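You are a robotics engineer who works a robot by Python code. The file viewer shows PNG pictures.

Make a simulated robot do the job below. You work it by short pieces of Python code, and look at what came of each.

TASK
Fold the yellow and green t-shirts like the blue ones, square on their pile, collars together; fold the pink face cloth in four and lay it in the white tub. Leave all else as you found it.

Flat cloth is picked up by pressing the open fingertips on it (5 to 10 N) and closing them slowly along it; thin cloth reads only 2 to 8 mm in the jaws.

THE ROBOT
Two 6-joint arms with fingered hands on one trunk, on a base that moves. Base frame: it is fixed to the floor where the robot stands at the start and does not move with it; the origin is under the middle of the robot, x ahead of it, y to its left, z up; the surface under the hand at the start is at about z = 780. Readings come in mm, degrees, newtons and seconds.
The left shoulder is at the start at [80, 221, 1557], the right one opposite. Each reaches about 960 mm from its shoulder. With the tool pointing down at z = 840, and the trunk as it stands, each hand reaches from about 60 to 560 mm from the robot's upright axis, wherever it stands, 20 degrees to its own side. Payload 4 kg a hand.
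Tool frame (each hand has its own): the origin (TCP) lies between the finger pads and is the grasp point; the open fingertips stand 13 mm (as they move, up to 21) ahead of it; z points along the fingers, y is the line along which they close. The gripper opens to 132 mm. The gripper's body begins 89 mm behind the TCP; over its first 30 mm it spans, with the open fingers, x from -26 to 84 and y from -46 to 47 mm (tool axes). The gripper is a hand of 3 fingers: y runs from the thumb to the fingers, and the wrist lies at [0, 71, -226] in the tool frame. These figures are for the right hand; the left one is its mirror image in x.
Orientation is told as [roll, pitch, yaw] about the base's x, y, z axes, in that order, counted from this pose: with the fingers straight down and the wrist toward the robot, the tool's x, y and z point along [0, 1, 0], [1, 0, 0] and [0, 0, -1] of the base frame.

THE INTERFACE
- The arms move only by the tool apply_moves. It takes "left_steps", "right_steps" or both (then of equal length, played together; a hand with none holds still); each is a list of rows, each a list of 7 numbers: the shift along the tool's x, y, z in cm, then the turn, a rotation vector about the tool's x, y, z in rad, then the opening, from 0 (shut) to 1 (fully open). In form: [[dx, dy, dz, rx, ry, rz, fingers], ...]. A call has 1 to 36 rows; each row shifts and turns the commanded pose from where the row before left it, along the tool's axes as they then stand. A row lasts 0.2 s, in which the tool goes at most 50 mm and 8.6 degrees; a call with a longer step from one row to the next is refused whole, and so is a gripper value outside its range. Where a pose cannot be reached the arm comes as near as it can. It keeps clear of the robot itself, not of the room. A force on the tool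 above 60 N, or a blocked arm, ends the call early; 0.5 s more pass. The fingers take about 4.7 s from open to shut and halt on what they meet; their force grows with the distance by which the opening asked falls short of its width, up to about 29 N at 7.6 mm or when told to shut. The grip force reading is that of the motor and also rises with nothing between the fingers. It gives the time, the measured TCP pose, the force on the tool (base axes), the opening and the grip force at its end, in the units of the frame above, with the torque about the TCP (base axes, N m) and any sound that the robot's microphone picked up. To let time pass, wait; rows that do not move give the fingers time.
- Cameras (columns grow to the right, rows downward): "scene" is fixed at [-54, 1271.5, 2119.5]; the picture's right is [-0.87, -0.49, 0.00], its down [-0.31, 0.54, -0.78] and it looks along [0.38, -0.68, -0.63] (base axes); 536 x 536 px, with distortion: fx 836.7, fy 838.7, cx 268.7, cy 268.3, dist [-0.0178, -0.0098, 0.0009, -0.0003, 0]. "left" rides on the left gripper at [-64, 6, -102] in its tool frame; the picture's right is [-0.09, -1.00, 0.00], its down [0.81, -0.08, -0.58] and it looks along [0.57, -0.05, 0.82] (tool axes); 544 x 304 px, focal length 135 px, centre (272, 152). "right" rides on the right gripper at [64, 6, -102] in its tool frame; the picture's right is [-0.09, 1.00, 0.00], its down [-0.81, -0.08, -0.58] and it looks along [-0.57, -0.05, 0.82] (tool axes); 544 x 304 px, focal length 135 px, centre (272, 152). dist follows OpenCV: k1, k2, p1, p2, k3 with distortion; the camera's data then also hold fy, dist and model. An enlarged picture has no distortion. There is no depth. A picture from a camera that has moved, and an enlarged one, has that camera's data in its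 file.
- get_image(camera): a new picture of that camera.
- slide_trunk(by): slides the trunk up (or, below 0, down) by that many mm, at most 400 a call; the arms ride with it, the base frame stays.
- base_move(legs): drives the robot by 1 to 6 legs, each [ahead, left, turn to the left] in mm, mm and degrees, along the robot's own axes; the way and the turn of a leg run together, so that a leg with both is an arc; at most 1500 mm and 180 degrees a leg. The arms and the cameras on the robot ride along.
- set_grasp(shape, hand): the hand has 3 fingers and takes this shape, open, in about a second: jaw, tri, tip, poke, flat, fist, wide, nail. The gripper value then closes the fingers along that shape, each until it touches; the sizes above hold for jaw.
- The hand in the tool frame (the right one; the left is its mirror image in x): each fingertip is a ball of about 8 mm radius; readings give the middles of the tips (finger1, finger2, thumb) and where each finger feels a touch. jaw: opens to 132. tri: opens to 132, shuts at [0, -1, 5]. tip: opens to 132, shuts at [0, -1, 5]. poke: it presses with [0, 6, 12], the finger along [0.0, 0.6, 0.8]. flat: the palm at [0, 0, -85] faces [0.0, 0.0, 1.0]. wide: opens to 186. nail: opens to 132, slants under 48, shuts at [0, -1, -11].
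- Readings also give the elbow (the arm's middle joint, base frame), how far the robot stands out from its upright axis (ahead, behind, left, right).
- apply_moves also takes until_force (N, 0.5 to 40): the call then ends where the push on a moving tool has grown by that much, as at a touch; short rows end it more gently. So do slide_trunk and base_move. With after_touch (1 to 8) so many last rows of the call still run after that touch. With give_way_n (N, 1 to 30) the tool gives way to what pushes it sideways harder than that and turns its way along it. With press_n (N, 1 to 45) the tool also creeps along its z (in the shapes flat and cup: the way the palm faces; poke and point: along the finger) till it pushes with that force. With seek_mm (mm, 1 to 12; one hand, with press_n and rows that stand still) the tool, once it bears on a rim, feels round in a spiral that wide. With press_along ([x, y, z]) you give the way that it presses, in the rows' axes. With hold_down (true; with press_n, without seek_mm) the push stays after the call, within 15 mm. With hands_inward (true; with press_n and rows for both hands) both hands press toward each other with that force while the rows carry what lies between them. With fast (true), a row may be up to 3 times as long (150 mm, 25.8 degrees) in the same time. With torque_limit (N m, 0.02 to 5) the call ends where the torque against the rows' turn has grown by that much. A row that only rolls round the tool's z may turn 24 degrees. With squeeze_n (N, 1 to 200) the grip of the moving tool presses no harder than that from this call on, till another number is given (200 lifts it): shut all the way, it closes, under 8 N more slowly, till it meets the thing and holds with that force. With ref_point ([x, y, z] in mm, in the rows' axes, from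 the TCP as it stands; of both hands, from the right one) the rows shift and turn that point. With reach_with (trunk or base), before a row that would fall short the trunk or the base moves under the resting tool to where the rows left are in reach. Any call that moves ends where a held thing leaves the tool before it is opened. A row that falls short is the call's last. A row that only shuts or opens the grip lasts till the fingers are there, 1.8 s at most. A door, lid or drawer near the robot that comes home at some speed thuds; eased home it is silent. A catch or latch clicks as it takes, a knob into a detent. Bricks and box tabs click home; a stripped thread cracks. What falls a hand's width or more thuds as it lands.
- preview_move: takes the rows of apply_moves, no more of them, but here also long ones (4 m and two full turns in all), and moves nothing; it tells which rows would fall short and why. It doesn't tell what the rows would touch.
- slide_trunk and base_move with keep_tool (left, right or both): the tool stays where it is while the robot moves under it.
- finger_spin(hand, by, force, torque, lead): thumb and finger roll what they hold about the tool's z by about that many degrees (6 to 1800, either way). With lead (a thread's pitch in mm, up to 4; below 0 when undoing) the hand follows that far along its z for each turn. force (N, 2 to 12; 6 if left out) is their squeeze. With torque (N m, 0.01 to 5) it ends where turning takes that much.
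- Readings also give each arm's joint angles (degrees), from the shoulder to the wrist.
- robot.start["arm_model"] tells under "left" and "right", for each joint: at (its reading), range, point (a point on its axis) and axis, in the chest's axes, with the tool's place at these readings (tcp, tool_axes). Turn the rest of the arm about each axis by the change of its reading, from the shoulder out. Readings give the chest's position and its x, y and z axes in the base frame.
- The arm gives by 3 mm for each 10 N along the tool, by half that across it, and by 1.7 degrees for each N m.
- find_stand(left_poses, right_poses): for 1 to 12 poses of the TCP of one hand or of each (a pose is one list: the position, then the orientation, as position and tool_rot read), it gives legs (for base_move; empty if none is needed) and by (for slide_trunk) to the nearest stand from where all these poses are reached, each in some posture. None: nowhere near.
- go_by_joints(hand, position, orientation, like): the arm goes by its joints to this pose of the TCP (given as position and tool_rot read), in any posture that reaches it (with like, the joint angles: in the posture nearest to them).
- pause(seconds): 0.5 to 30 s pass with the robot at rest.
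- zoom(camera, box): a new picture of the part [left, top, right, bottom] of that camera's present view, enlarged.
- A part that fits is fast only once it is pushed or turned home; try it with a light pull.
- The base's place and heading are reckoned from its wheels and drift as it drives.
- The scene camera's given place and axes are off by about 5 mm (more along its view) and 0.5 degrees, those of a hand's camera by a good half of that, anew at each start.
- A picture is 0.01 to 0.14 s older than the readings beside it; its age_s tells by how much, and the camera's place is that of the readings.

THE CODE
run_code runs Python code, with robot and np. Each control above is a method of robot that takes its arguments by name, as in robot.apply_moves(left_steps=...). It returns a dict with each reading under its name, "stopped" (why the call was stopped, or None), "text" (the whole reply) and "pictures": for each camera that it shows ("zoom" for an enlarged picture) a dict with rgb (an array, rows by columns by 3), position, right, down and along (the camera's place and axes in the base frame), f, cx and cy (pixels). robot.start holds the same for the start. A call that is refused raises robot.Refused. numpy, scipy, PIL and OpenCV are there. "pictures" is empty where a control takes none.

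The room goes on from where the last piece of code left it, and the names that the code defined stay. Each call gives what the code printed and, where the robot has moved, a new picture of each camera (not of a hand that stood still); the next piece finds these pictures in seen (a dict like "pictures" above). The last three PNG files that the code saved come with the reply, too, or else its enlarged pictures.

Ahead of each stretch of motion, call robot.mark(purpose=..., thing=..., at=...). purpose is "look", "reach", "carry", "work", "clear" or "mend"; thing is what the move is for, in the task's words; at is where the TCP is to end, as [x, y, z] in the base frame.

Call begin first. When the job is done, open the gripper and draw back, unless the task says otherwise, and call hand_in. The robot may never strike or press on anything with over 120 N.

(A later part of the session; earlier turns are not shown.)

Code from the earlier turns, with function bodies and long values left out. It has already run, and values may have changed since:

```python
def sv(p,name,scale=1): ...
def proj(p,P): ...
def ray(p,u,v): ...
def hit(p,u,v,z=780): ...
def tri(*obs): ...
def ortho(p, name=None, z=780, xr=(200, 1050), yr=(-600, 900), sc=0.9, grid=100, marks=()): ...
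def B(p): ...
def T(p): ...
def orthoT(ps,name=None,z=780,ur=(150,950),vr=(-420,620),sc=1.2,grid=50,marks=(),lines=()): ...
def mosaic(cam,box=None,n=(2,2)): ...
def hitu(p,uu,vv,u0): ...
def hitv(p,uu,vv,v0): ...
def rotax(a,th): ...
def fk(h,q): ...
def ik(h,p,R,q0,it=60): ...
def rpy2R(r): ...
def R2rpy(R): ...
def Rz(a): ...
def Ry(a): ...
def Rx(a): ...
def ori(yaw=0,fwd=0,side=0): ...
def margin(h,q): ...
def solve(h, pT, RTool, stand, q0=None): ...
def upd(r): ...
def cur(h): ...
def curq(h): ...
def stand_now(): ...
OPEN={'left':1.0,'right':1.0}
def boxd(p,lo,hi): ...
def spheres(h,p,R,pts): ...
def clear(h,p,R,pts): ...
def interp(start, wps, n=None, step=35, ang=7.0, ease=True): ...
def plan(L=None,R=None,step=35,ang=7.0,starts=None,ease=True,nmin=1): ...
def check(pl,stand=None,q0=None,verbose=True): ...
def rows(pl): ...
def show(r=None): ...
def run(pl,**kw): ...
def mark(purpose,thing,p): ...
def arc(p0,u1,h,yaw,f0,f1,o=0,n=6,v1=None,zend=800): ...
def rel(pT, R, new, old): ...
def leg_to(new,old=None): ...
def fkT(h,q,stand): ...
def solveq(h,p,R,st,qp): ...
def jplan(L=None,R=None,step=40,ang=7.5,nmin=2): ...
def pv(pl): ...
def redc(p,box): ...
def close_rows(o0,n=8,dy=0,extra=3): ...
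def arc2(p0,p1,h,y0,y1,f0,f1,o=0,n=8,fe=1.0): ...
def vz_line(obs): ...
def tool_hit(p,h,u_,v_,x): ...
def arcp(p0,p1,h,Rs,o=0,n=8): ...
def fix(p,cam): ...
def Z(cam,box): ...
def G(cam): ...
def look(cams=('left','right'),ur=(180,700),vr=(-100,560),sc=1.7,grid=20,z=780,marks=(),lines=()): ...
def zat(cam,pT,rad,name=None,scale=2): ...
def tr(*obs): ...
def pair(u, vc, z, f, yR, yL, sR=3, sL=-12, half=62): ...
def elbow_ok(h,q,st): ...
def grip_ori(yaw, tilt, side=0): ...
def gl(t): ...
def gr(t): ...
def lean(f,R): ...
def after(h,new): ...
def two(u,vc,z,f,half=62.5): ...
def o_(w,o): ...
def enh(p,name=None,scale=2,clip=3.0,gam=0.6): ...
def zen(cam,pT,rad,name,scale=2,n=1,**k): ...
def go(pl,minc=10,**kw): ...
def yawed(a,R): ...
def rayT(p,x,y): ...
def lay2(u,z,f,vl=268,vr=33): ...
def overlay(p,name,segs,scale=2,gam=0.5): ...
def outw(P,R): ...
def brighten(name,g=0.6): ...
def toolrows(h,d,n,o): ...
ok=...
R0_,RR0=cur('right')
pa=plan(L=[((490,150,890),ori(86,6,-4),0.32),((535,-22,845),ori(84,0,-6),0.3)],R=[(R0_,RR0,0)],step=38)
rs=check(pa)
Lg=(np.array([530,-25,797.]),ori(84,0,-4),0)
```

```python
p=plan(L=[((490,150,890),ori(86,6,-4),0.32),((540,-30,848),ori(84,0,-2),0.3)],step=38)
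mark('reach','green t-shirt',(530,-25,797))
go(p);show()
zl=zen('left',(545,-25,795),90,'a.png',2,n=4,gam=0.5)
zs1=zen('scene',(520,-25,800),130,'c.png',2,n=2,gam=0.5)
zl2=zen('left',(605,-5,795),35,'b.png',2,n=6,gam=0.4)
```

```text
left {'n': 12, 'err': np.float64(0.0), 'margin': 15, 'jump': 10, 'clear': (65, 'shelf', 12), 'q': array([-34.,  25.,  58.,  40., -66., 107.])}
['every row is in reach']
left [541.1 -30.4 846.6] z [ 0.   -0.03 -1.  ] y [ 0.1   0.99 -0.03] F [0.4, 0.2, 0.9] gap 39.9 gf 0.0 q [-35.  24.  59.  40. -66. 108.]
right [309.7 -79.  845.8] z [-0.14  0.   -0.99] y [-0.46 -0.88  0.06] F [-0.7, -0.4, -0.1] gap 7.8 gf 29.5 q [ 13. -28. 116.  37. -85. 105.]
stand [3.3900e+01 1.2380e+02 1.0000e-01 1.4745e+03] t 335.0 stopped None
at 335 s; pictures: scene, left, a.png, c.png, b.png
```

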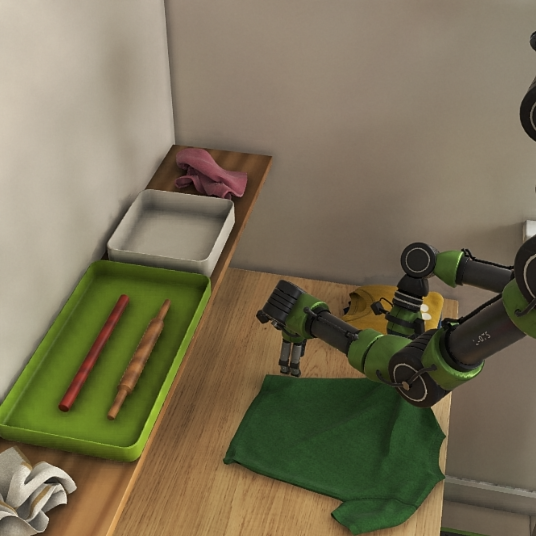

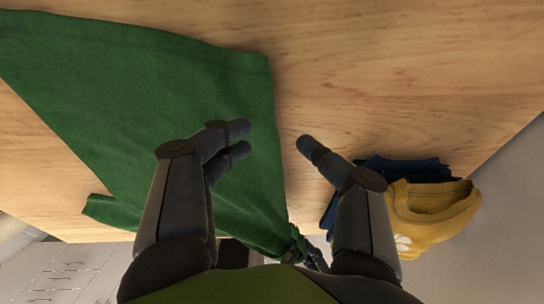

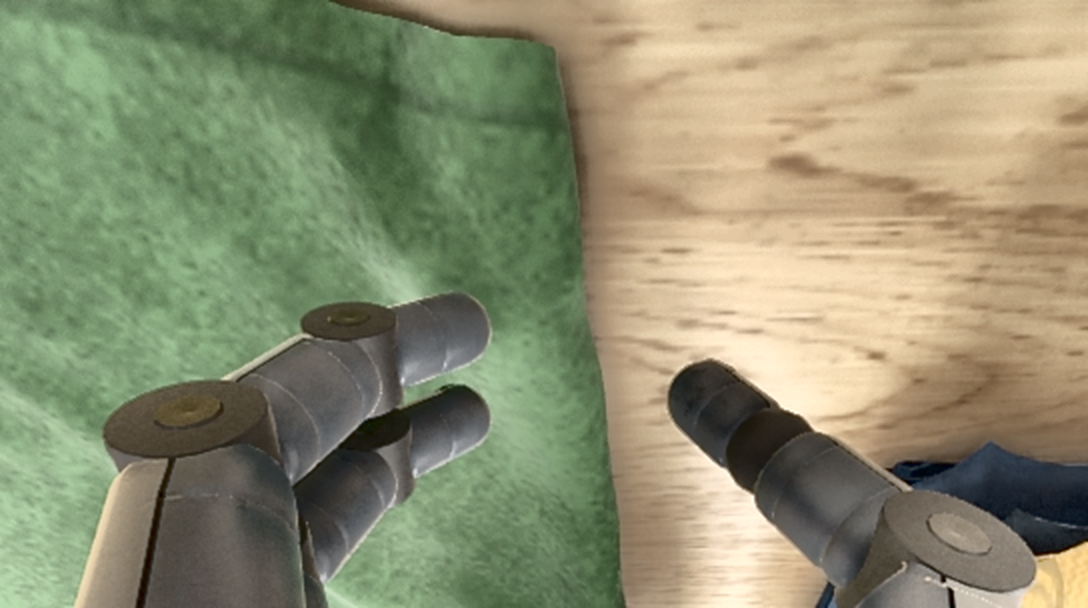

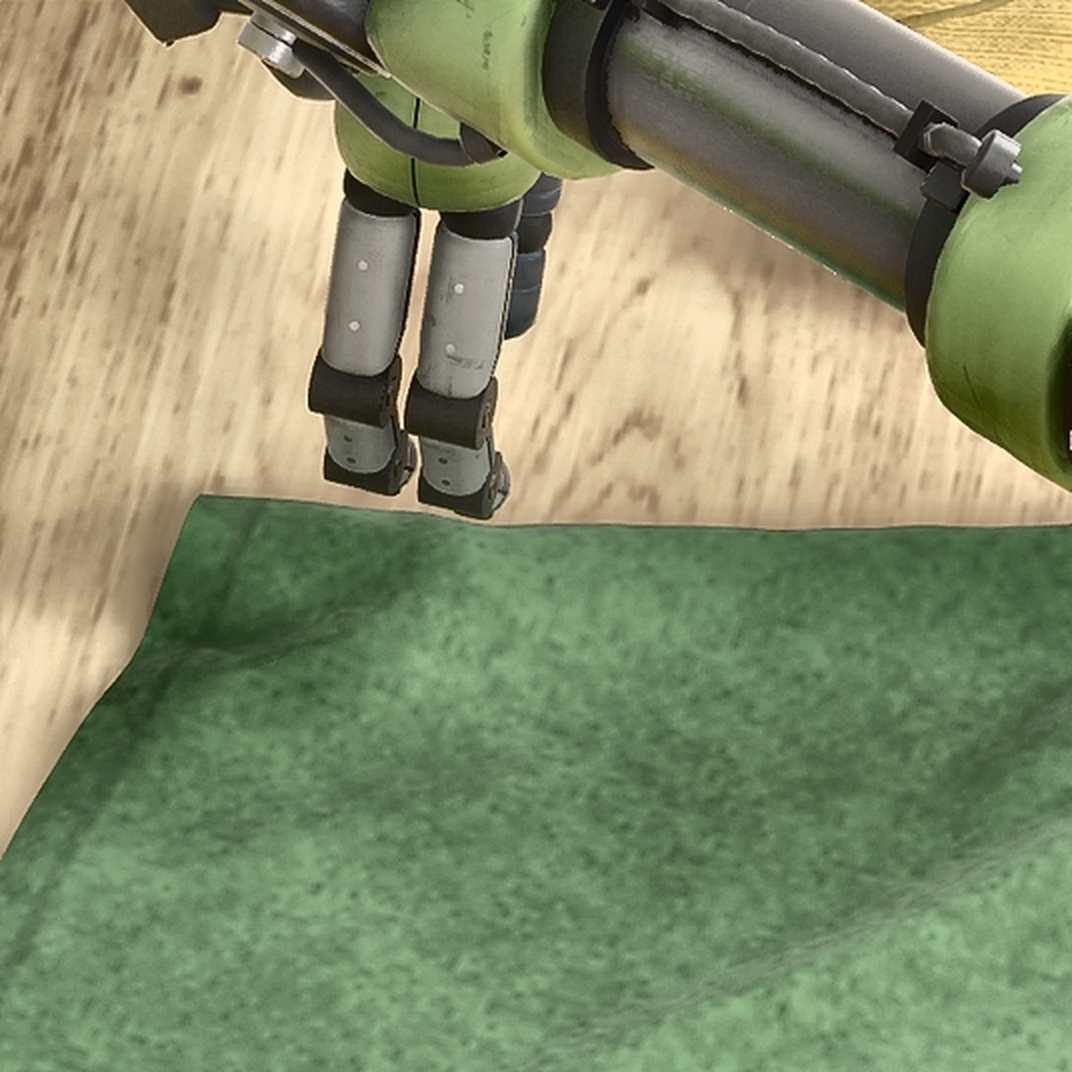

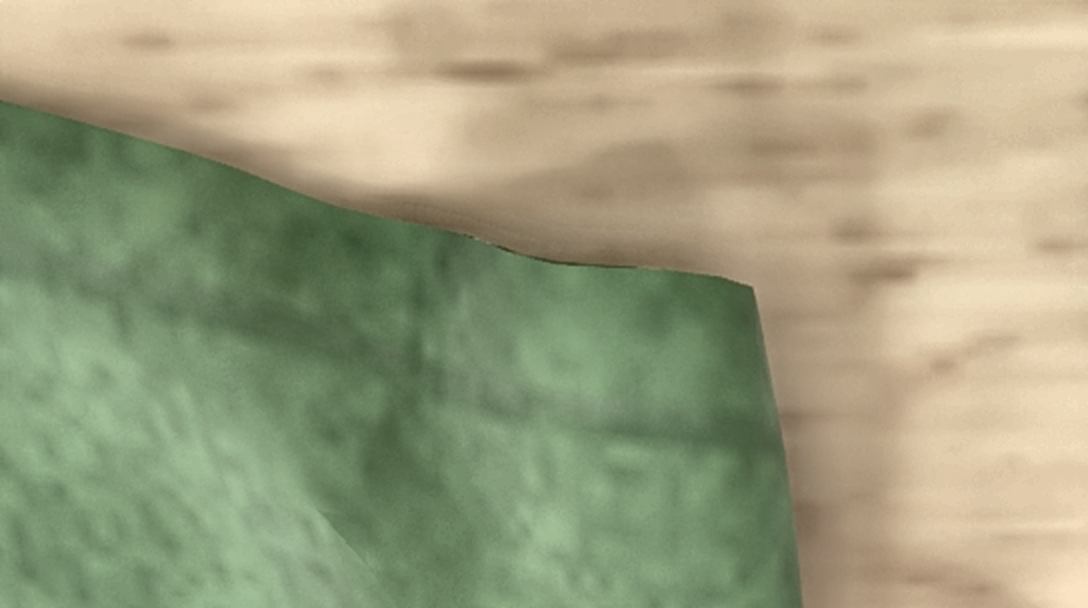

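```python
Rg=ori(96,0,0)
p=plan(L=[((532,-31,820),ori(92,0,0),0.3),((530,-31,803),Rg,0.3)],step=20)
go(p)
r=upd(robot.apply_moves(left_steps=[[0,0,0,0,0,0,0.3]]*4+close_rows(0.3,8,5),press_n=7));OPEN['left']=0;show()
zl=zen('left',(550,-25,795),80,'a.png',2,n=3,gam=0.5)
zs1=zen('scene',(540,-15,800),100,'c.png',2,n=2,gam=0.5)
```

```text
left {'n': 4, 'err': np.float64(0.2), 'margin': 49, 'jump': 4, 'clear': (55, 'table', 4), 'q': array([-37.,  24.,  52.,  37., -53., 116.])}
['every row is in reach']
left [530.4 -26.8 795.4] z [ 0. -0. -1.] y [-0.1   0.99 -0.  ] F [-0.5, 0.5, 7.7] gap 10.5 gf 28.8 q [-37.  24.  51.  37. -52. 115.]
right [309.7 -78.9 845.8] z [-0.14  0.   -0.99] y [-0.46 -0.88  0.06] F [-0.4, -0.6, -0.3] gap 7.8 gf 29.0 q [ 13. -28. 116.  37. -85. 105.]
stand [3.3900e+01 1.2380e+02 1.0000e-01 1.4745e+03] t 341.1 stopped None
at 341 s; pictures: scene, left, a.png, c.png
```

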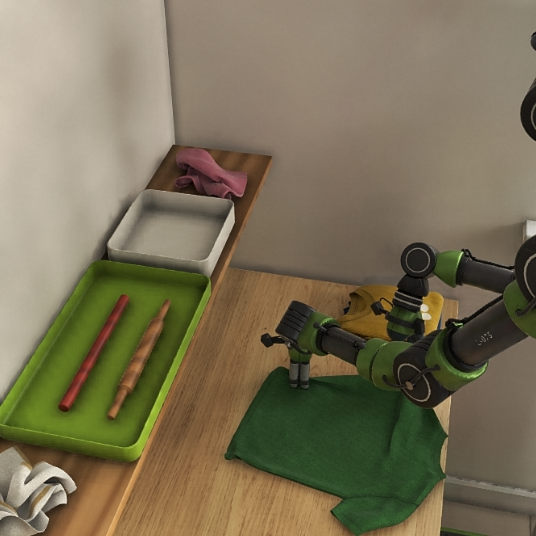

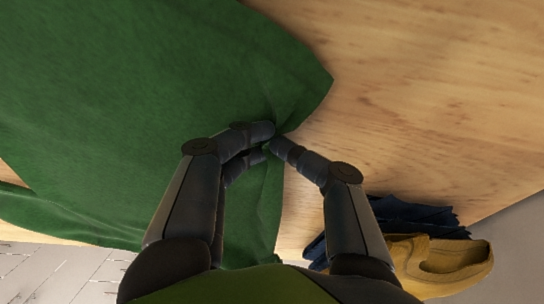

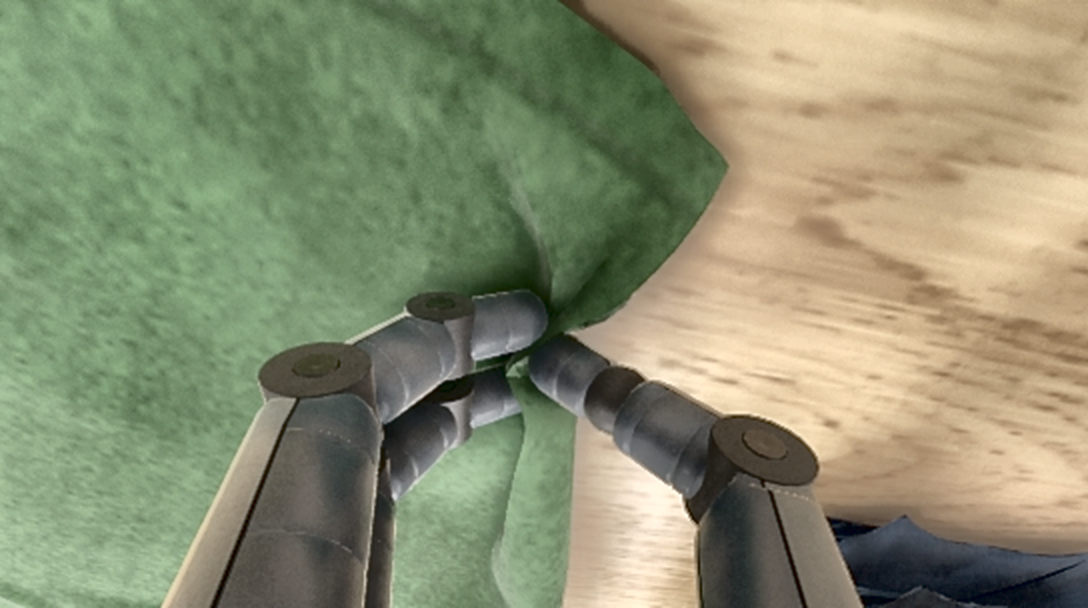

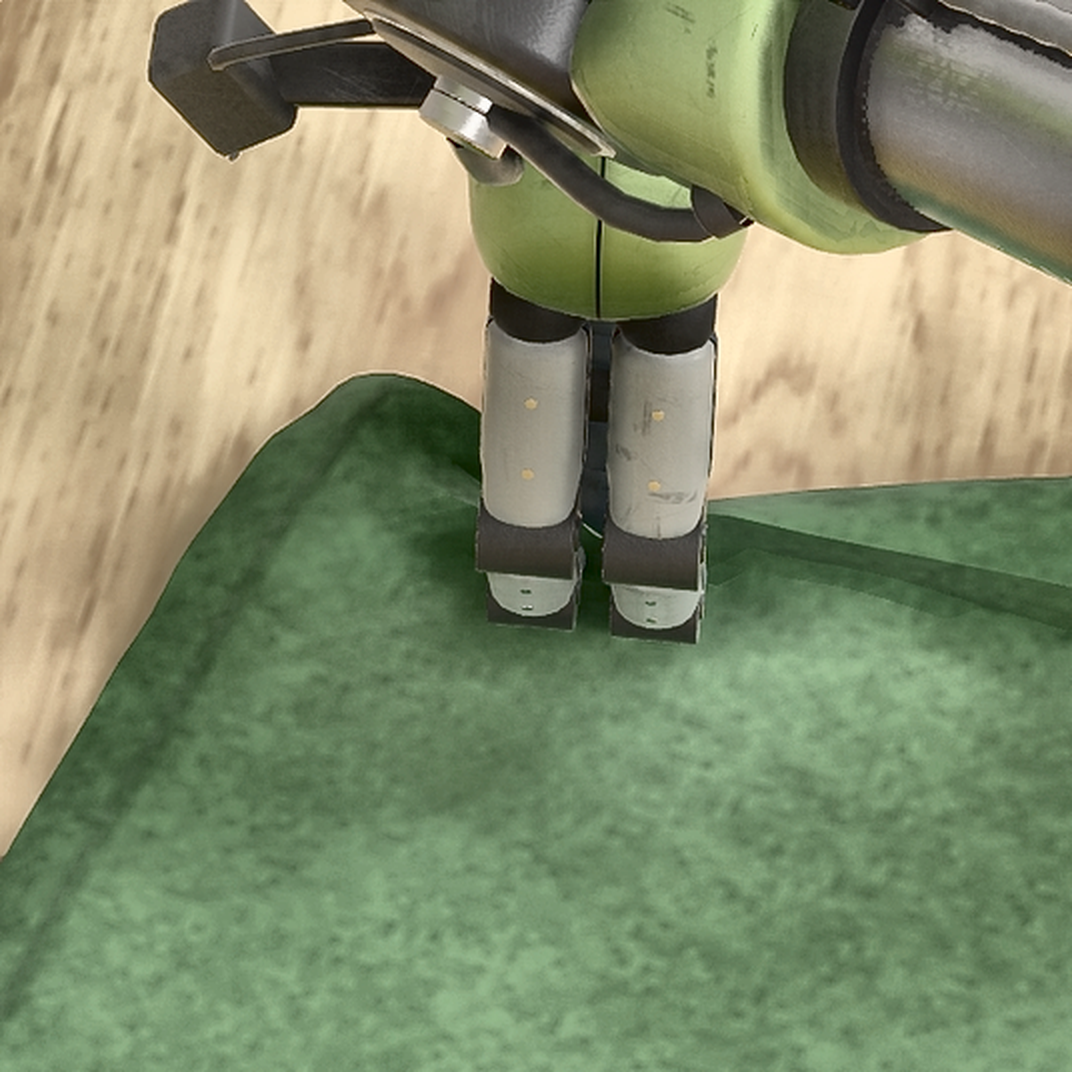

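```python
Lw=[((531,-24,822),ori(94,0,-3),0),((533,0,862),ori(88,0,-18),0)]
Rw=[((315,-55,872),ori(-110,-5,0),0),((326,0,892),ori(-95,4,-12),0)]
p=plan(L=Lw,R=Rw,step=20)
mark('work','green t-shirt',(537,30,812))
go(p);show()
zl=zen('left',(555,0,830),100,'a.png',2,n=3,gam=0.5)
zs1=zen('scene',(480,10,820),200,'c.png',2,n=2,gam=0.5)
enh(G('right'),'b.png',2,gam=0.5)
```

```text
left {'n': 6, 'err': np.float64(0.0), 'margin': 48, 'jump': 6, 'clear': (47, 'table', 0), 'q': array([-26.,  15.,  70.,  57., -66.,  98.])}
right {'n': 6, 'err': np.float64(0.2), 'margin': 23, 'jump': 9, 'clear': (47, 'pile', 0), 'q': array([-22., -28., 124.,  24., -80., 114.])}
arm-arm 85
['every row is in reach']
left [5.321e+02 3.000e-01 8.607e+02] z [ 0.   -0.31 -0.95] y [ 0.03  0.95 -0.31] F [1.1, -0.3, 0.8] gap 9.0 gf 28.8 q [-27.  14.  71.  57. -66.  99.]
right [ 3.262e+02 -2.000e-01  8.925e+02] z [ 0.07 -0.2  -0.98] y [-0.09 -0.98  0.2 ] F [0.6, -0.7, 0.4] gap 7.8 gf 28.8 q [-21. -28. 125.  24. -80. 114.]
stand [3.3900e+01 1.2380e+02 1.0000e-01 1.4745e+03] t 342.9 stopped None
at 343 s; pictures: scene, right, left, a.png, c.png, b.png
```

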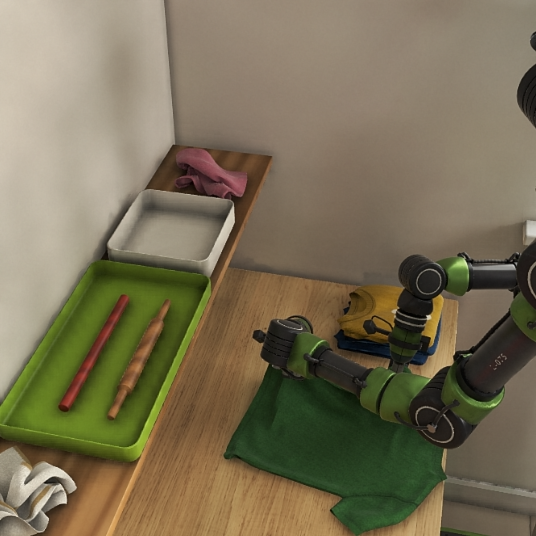

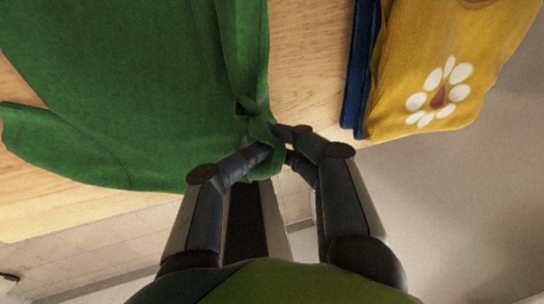

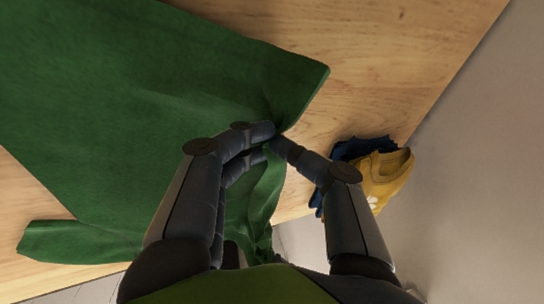

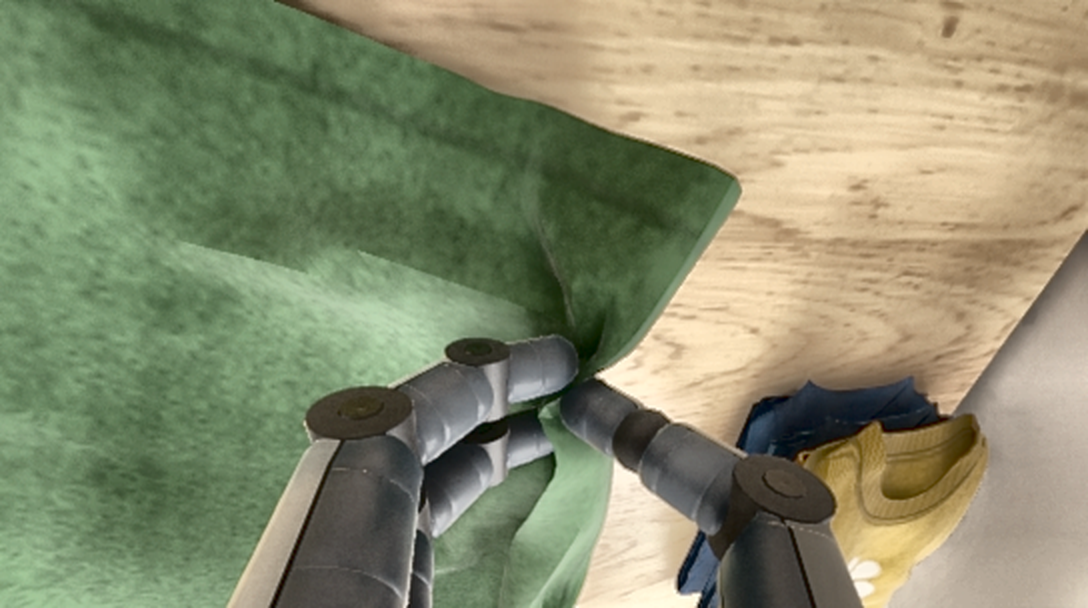

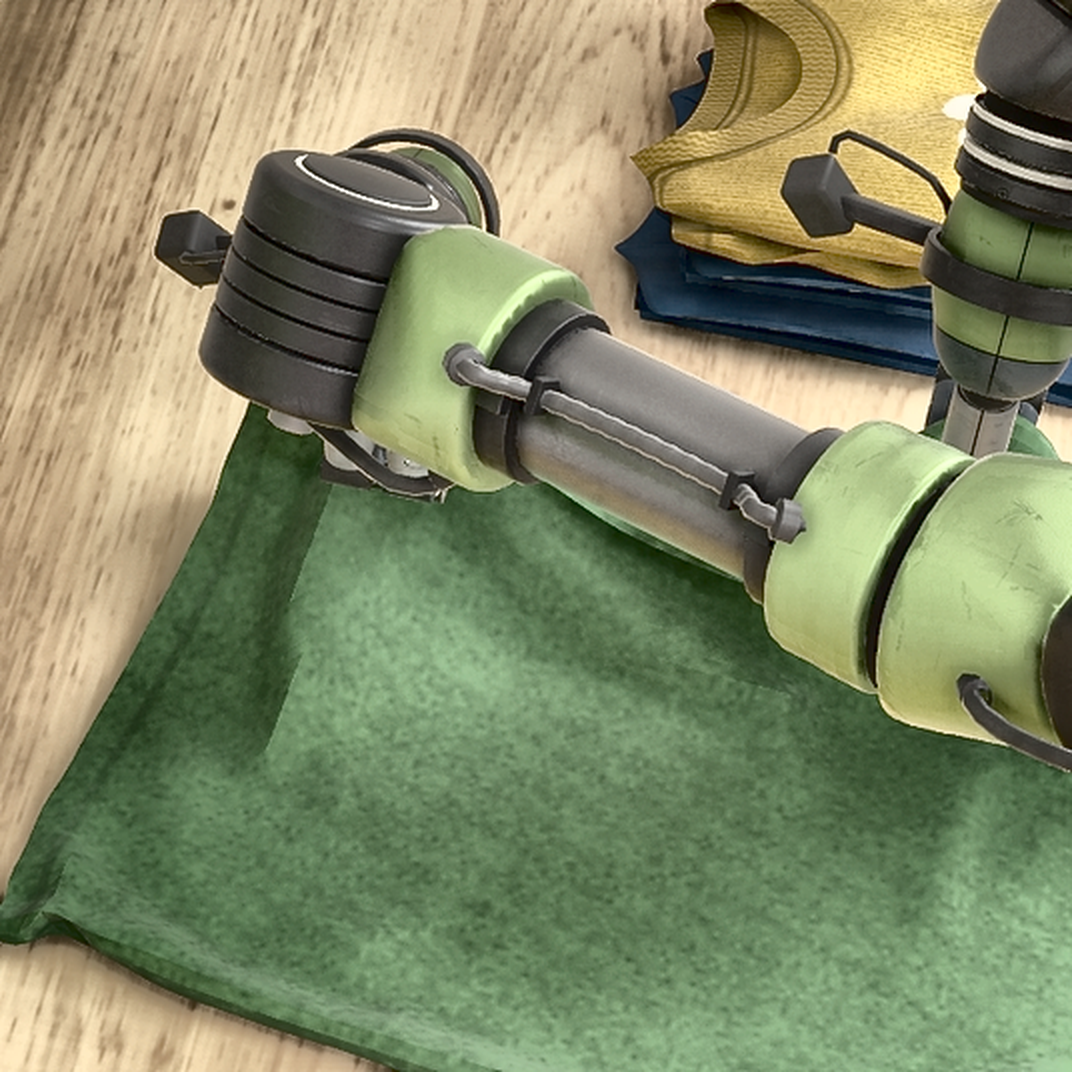

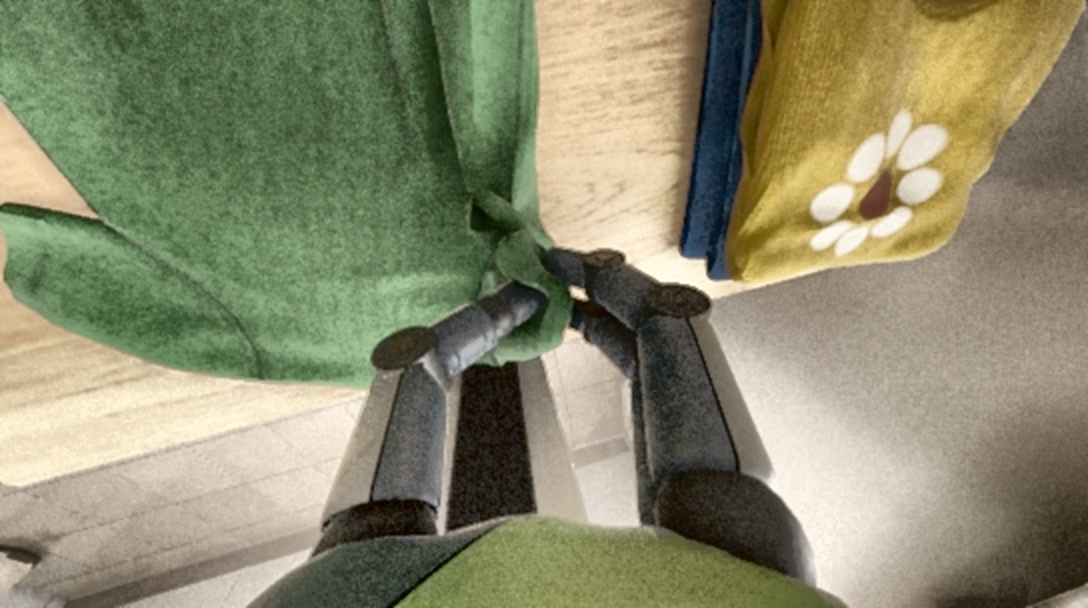

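```python
Lw=[((535,35,852),ori(84,0,-38),0),((538,58,822),ori(82,0,-55),0)]
Rw=[((333,50,868),ori(-80,10,-20),0),((336,84,822),ori(-68,16,-27),0)]
p=plan(L=Lw,R=Rw,step=20)
go(p);show()
zl=zen('left',(555,30,810),100,'a.png',2,n=3,gam=0.5)
zs1=zen('scene',(440,50,810),220,'c.png',2,n=2,gam=0.5)
enh(G('right'),'b.png',2,gam=0.5)
```

```text
left {'n': 7, 'err': np.float64(31.2), 'margin': 17, 'jump': 19, 'clear': (48, 'table', 7), 'q': array([ -8.,  28.,  19.,  96., -91.,  40.])}
right {'n': 7, 'err': np.float64(0.0), 'margin': 23, 'jump': 7, 'clear': (65, 'table', 7), 'q': array([-50., -13., 101.,   7., -81., 113.])}
arm-arm 84
['left hand would fall short: row 7 (row 7: the arm is stretched; short by 3.0 mm and 1.0 degrees; the last pose is in reach with the trunk moved by -100.0 mm; with reach_with the robot looks for a place from which the rows are in reach)']
Traceback (most recent call last):
  File "code167", line 4, in <module>
    go(p);show()
    ~~^^^
  File "code86", line 6, in go
    if not pv(pl): raise Exception('falls short')
                   ^^^^^^^^^^^^^^^^^^^^^^^^^^^^^^
Exception: falls short
at 343 s; pictures: scene
```

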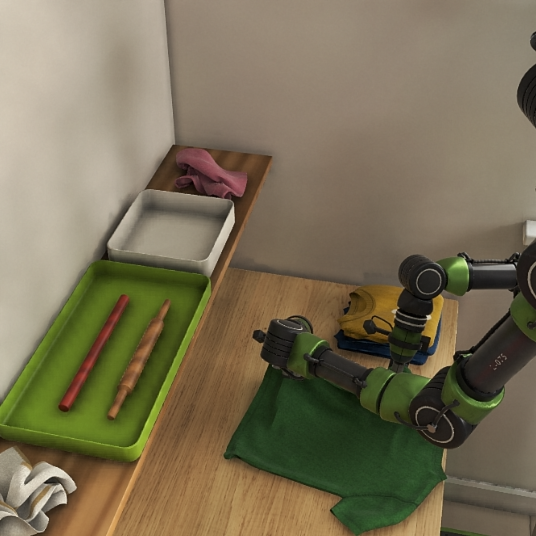

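```python
Lw=[((535,35,852),yawed(4,ori(86,0,-36)),0),((538,58,823),yawed(12,ori(86,0,-52)),0)]
p=plan(L=Lw,R=Rw,step=20)
go(p);show()
zl=zen('left',(555,30,810),100,'a.png',2,n=3,gam=0.5)
zs1=zen('scene',(440,50,810),220,'c.png',2,n=2,gam=0.5)
enh(G('right'),'b.png',2,gam=0.5)
```

```text
left {'n': 7, 'err': np.float64(0.1), 'margin': 41, 'jump': 8, 'clear': (52, 'table', 7), 'q': array([-10.,  12.,  46., 102., -74.,  53.])}
right {'n': 7, 'err': np.float64(0.0), 'margin': 23, 'jump': 7, 'clear': (65, 'table', 7), 'q': array([-50., -13., 101.,   7., -81., 113.])}
arm-arm 73
['every row is in reach']
left [538.1  58.7 822.2] z [ 0.17 -0.77 -0.62] y [-0.06  0.62 -0.79] F [0.6, -0.3, 1.5] gap 9.0 gf 29.0 q [-10.  12.  47. 102. -74.  54.]
right [335.6  84.2 821.8] z [ 0.28 -0.44 -0.85] y [ 0.36 -0.78  0.52] F [0.9, -1.0, 0.3] gap 7.5 gf 29.1 q [-51. -14. 102.   7. -81. 113.]
stand [3.3900e+01 1.2380e+02 1.0000e-01 1.4745e+03] t 345.1 stopped None
at 345 s; pictures: scene, right, left, a.png, c.png, b.png
```

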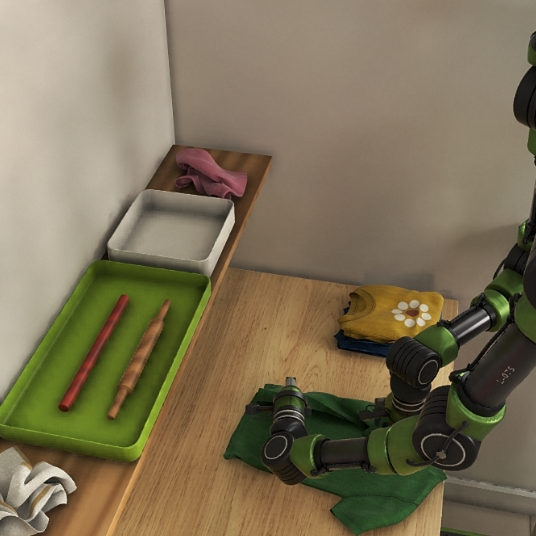

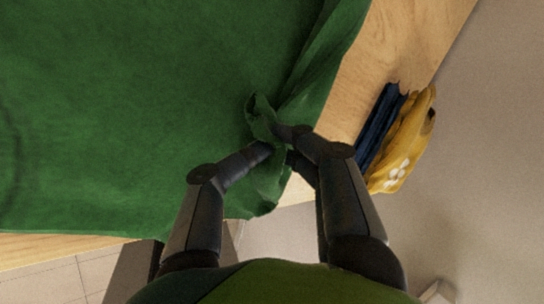

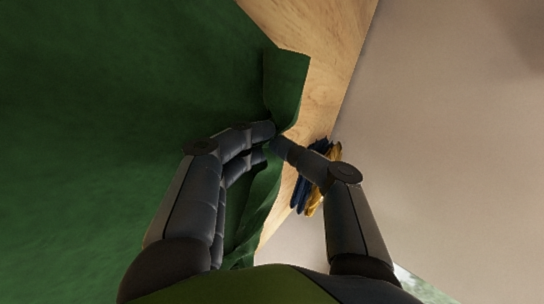

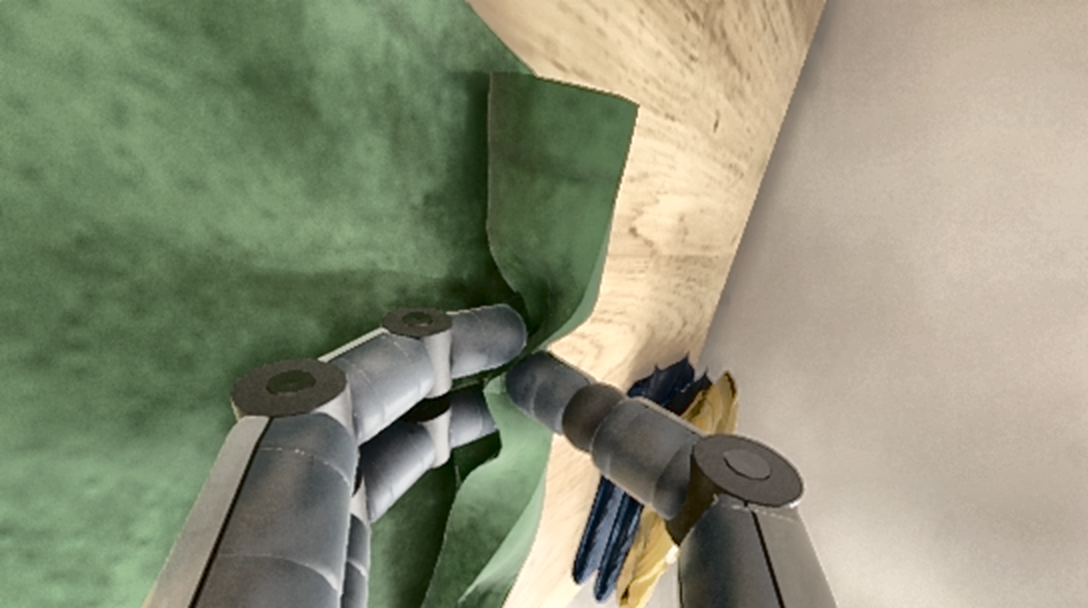

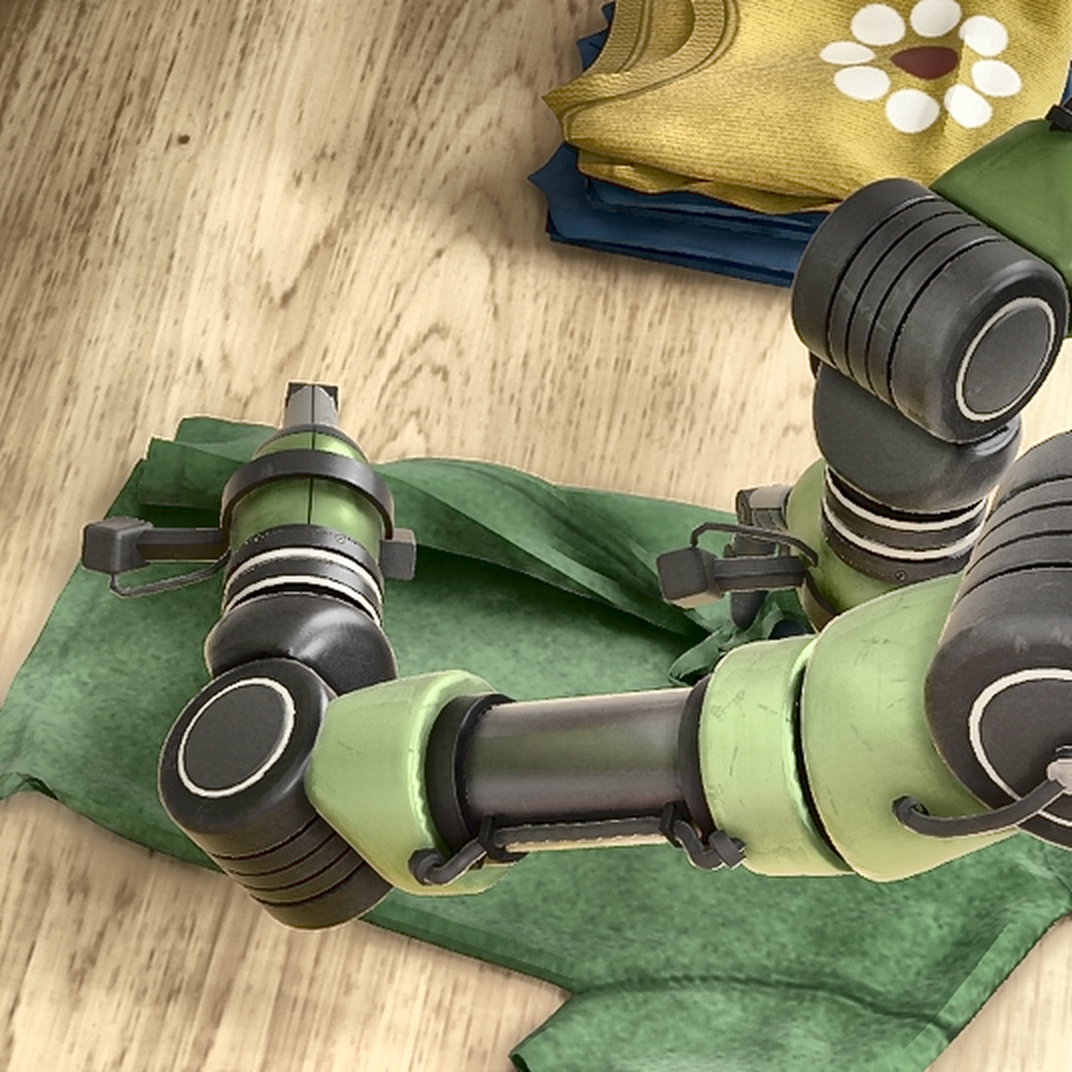

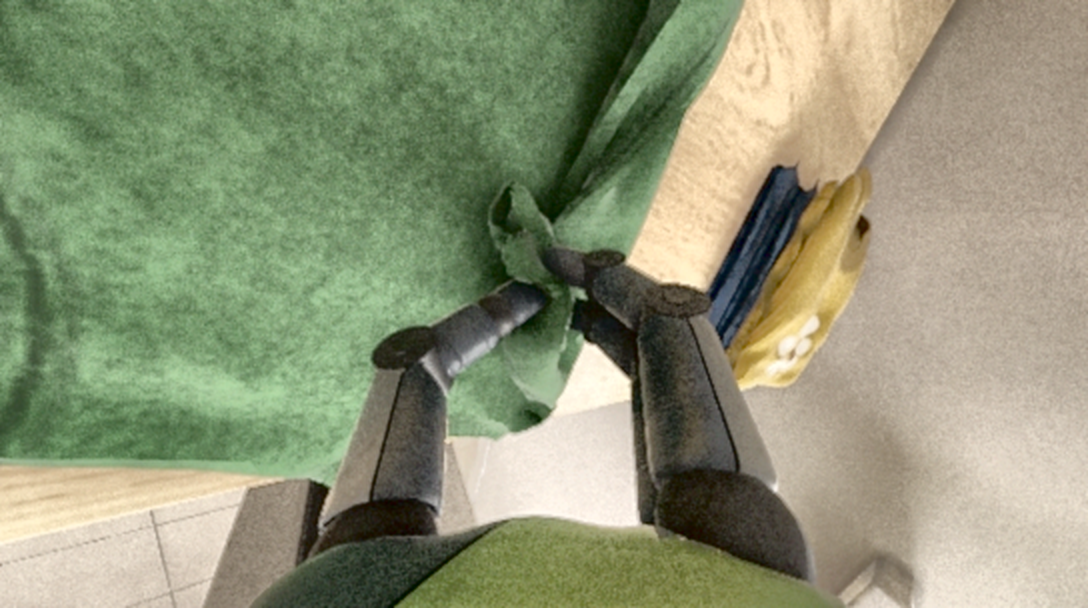

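```python
R0_,RR0=cur('right')
mark('clear','green t-shirt',R0_-RR0[:,2]*45)
r=upd(robot.apply_moves(right_steps=[[0,0.15,0.1,0,0,0,0.08],[0,0.2,0.1,0,0,0,0.16],[0,0.2,0,0,0,0,0.24],[0,0,0,0,0,0,0.26]]));OPEN['right']=0.26
R0_,RR0=cur('right')
Rsw=ori(-95,4,30)
p=plan(R=[(R0_-RR0[:,2]*45,RR0,0.26),((400,20,900),ori(-85,10,0),0.2),((520,-45,865),ori(-92,8,22),0.08),((596,-22,822),Rsw,0.02)],L=[(cur('left')[0],cur('left')[1],0)],step=35)
rs=check(p)
p={'right':p['right']};pv(p)
```

```text
left {'n': 14, 'err': np.float64(0.1), 'margin': 41, 'jump': 0, 'clear': (51, 'table', 0), 'q': array([-10.,  12.,  46., 102., -74.,  53.])}
right {'n': 14, 'err': np.float64(0.1), 'margin': 20, 'jump': 14, 'clear': (66, 'table', 14), 'q': array([ 12.,  20.,  50.,  70., -88.,  68.])}
arm-arm 61
['every row is in reach']
at 346 s; pictures: scene, right
```

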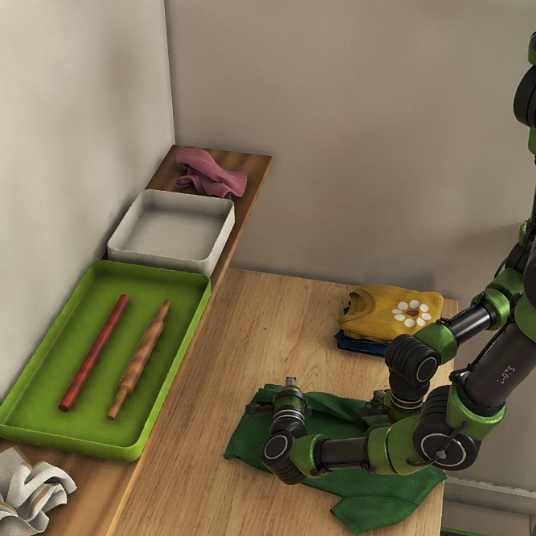

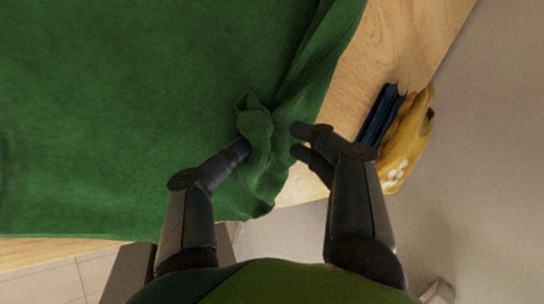

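```python
p=plan(R=[(R0_-RR0[:,2]*48,RR0,0.26),((400,20,900),ori(-85,10,0),0.22),((520,-45,865),ori(-92,6,22),0.1),((606,-25,822),ori(-95,0,30),0.04)],step=35)
mark('mend','green t-shirt',(606,-25,822))
go(p);show()
zr=zen('right',(595,35,800),50,'a.png',2,n=6,gam=0.4)
zs1=zen('scene',(400,50,810),220,'c.png',2,n=2,gam=0.5)
enh(G('right'),'b.png',2,gam=0.5)
```

```text
right {'n': 15, 'err': np.float64(0.1), 'margin': 19, 'jump': 16, 'clear': (66, 'table', 15), 'q': array([ 12.,  26.,  40.,  68., -89.,  68.])}
['every row is in reach']
left [538.1  58.3 821.9] z [ 0.17 -0.77 -0.62] y [-0.06  0.62 -0.78] F [0.9, 0.1, 1.8] gap 9.0 gf 29.1 q [-10.  12.  48. 102. -74.  54.]
right [606.7 -25.4 821.7] z [-0.    0.5  -0.87] y [-0.08 -0.86 -0.5 ] F [0.8, -0.5, -0.2] gap 5.7 gf 0.1 q [ 12.  25.  42.  68. -90.  68.]
stand [3.3900e+01 1.2380e+02 1.0000e-01 1.4745e+03] t 350.3 stopped None
at 350 s; pictures: scene, right, a.png, c.png, b.png
```

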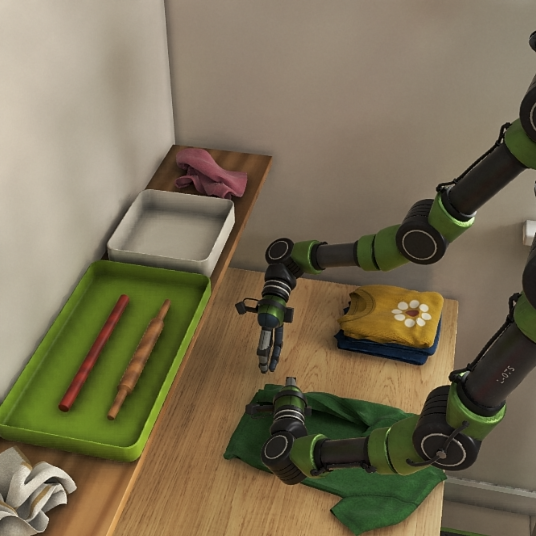

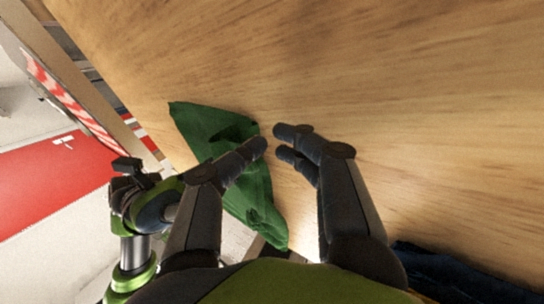

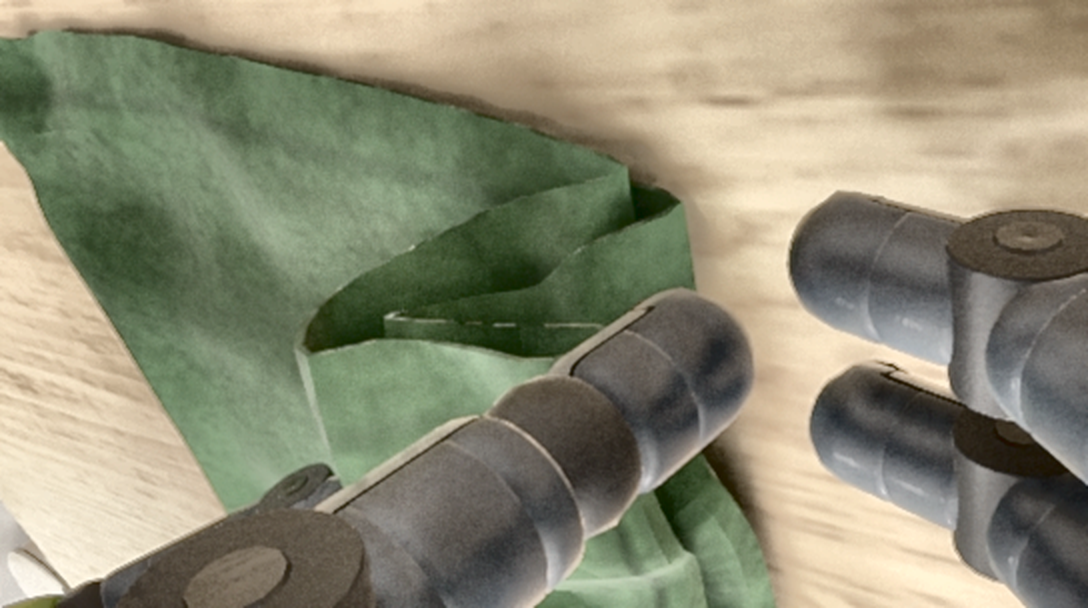

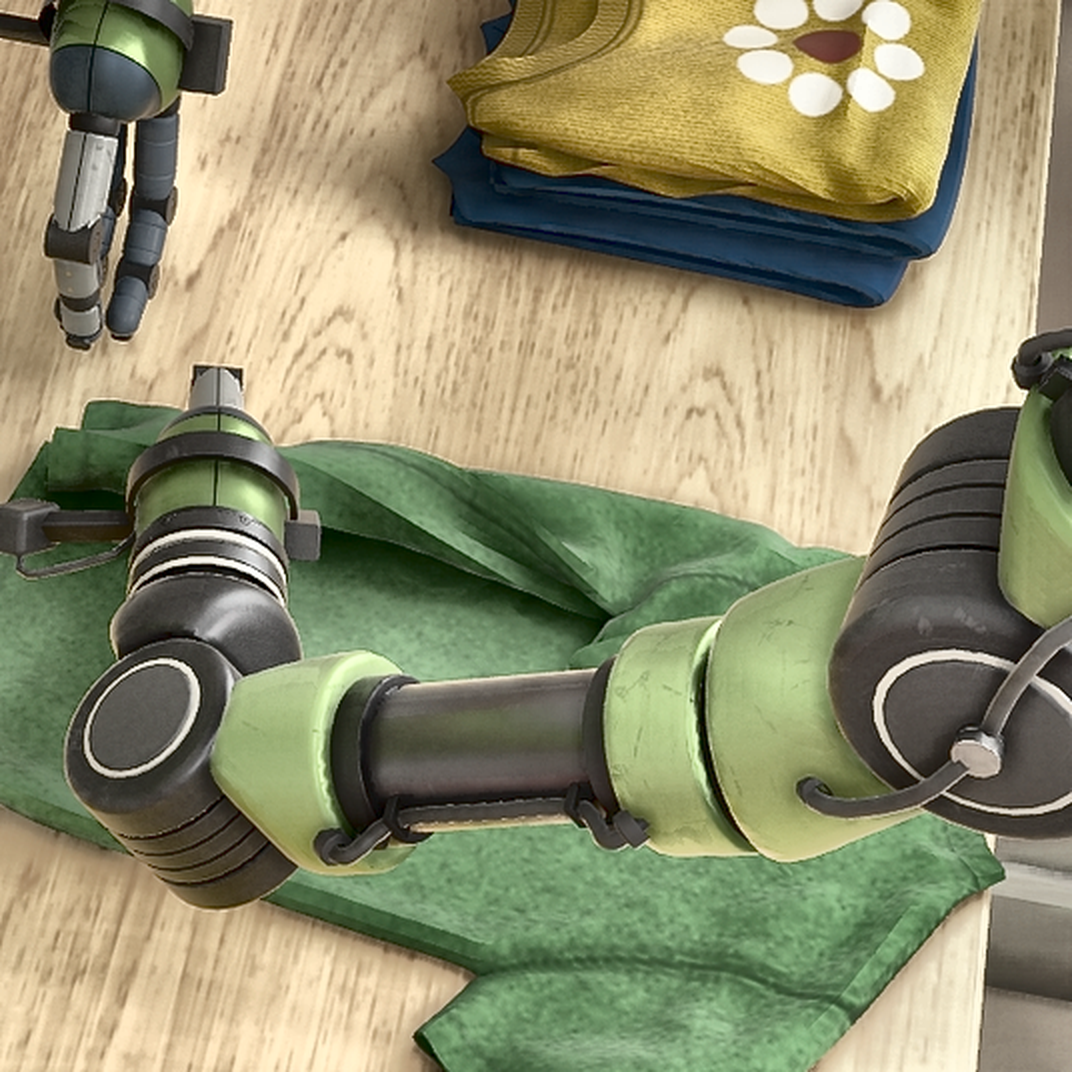

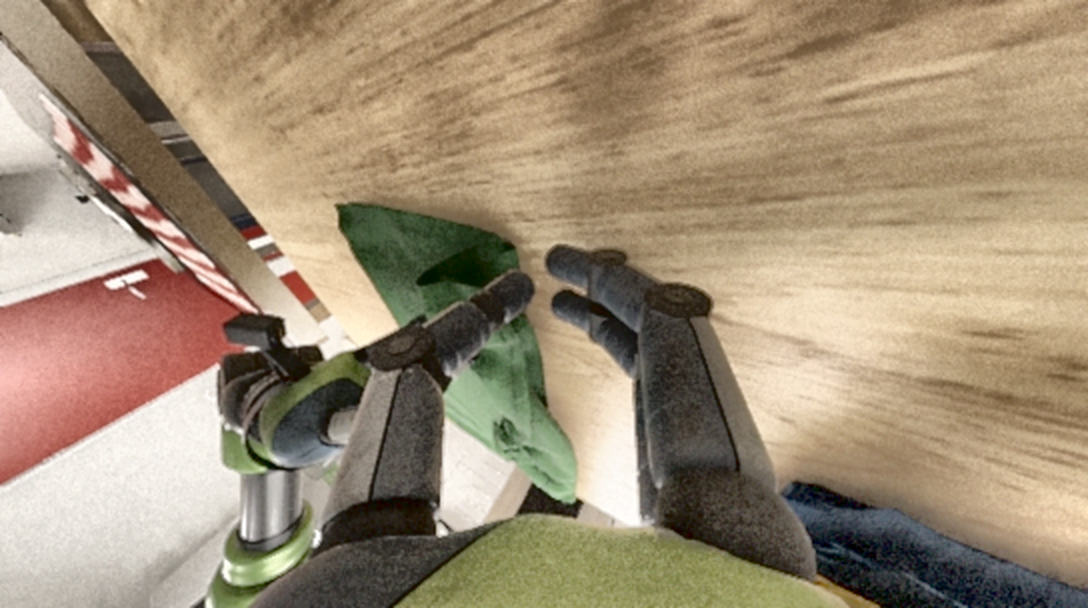

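```python
zl=zen('left',(590,35,815),45,'b.png',2,n=6,gam=0.4)
zs2=zen('scene',(590,30,810),50,'c.png',2,n=4,gam=0.45)
zr=zen('right',(590,30,805),35,'a.png',2,n=8,gam=0.4)
```

```text
at 350 s; pictures: b.png, c.png, a.png
```

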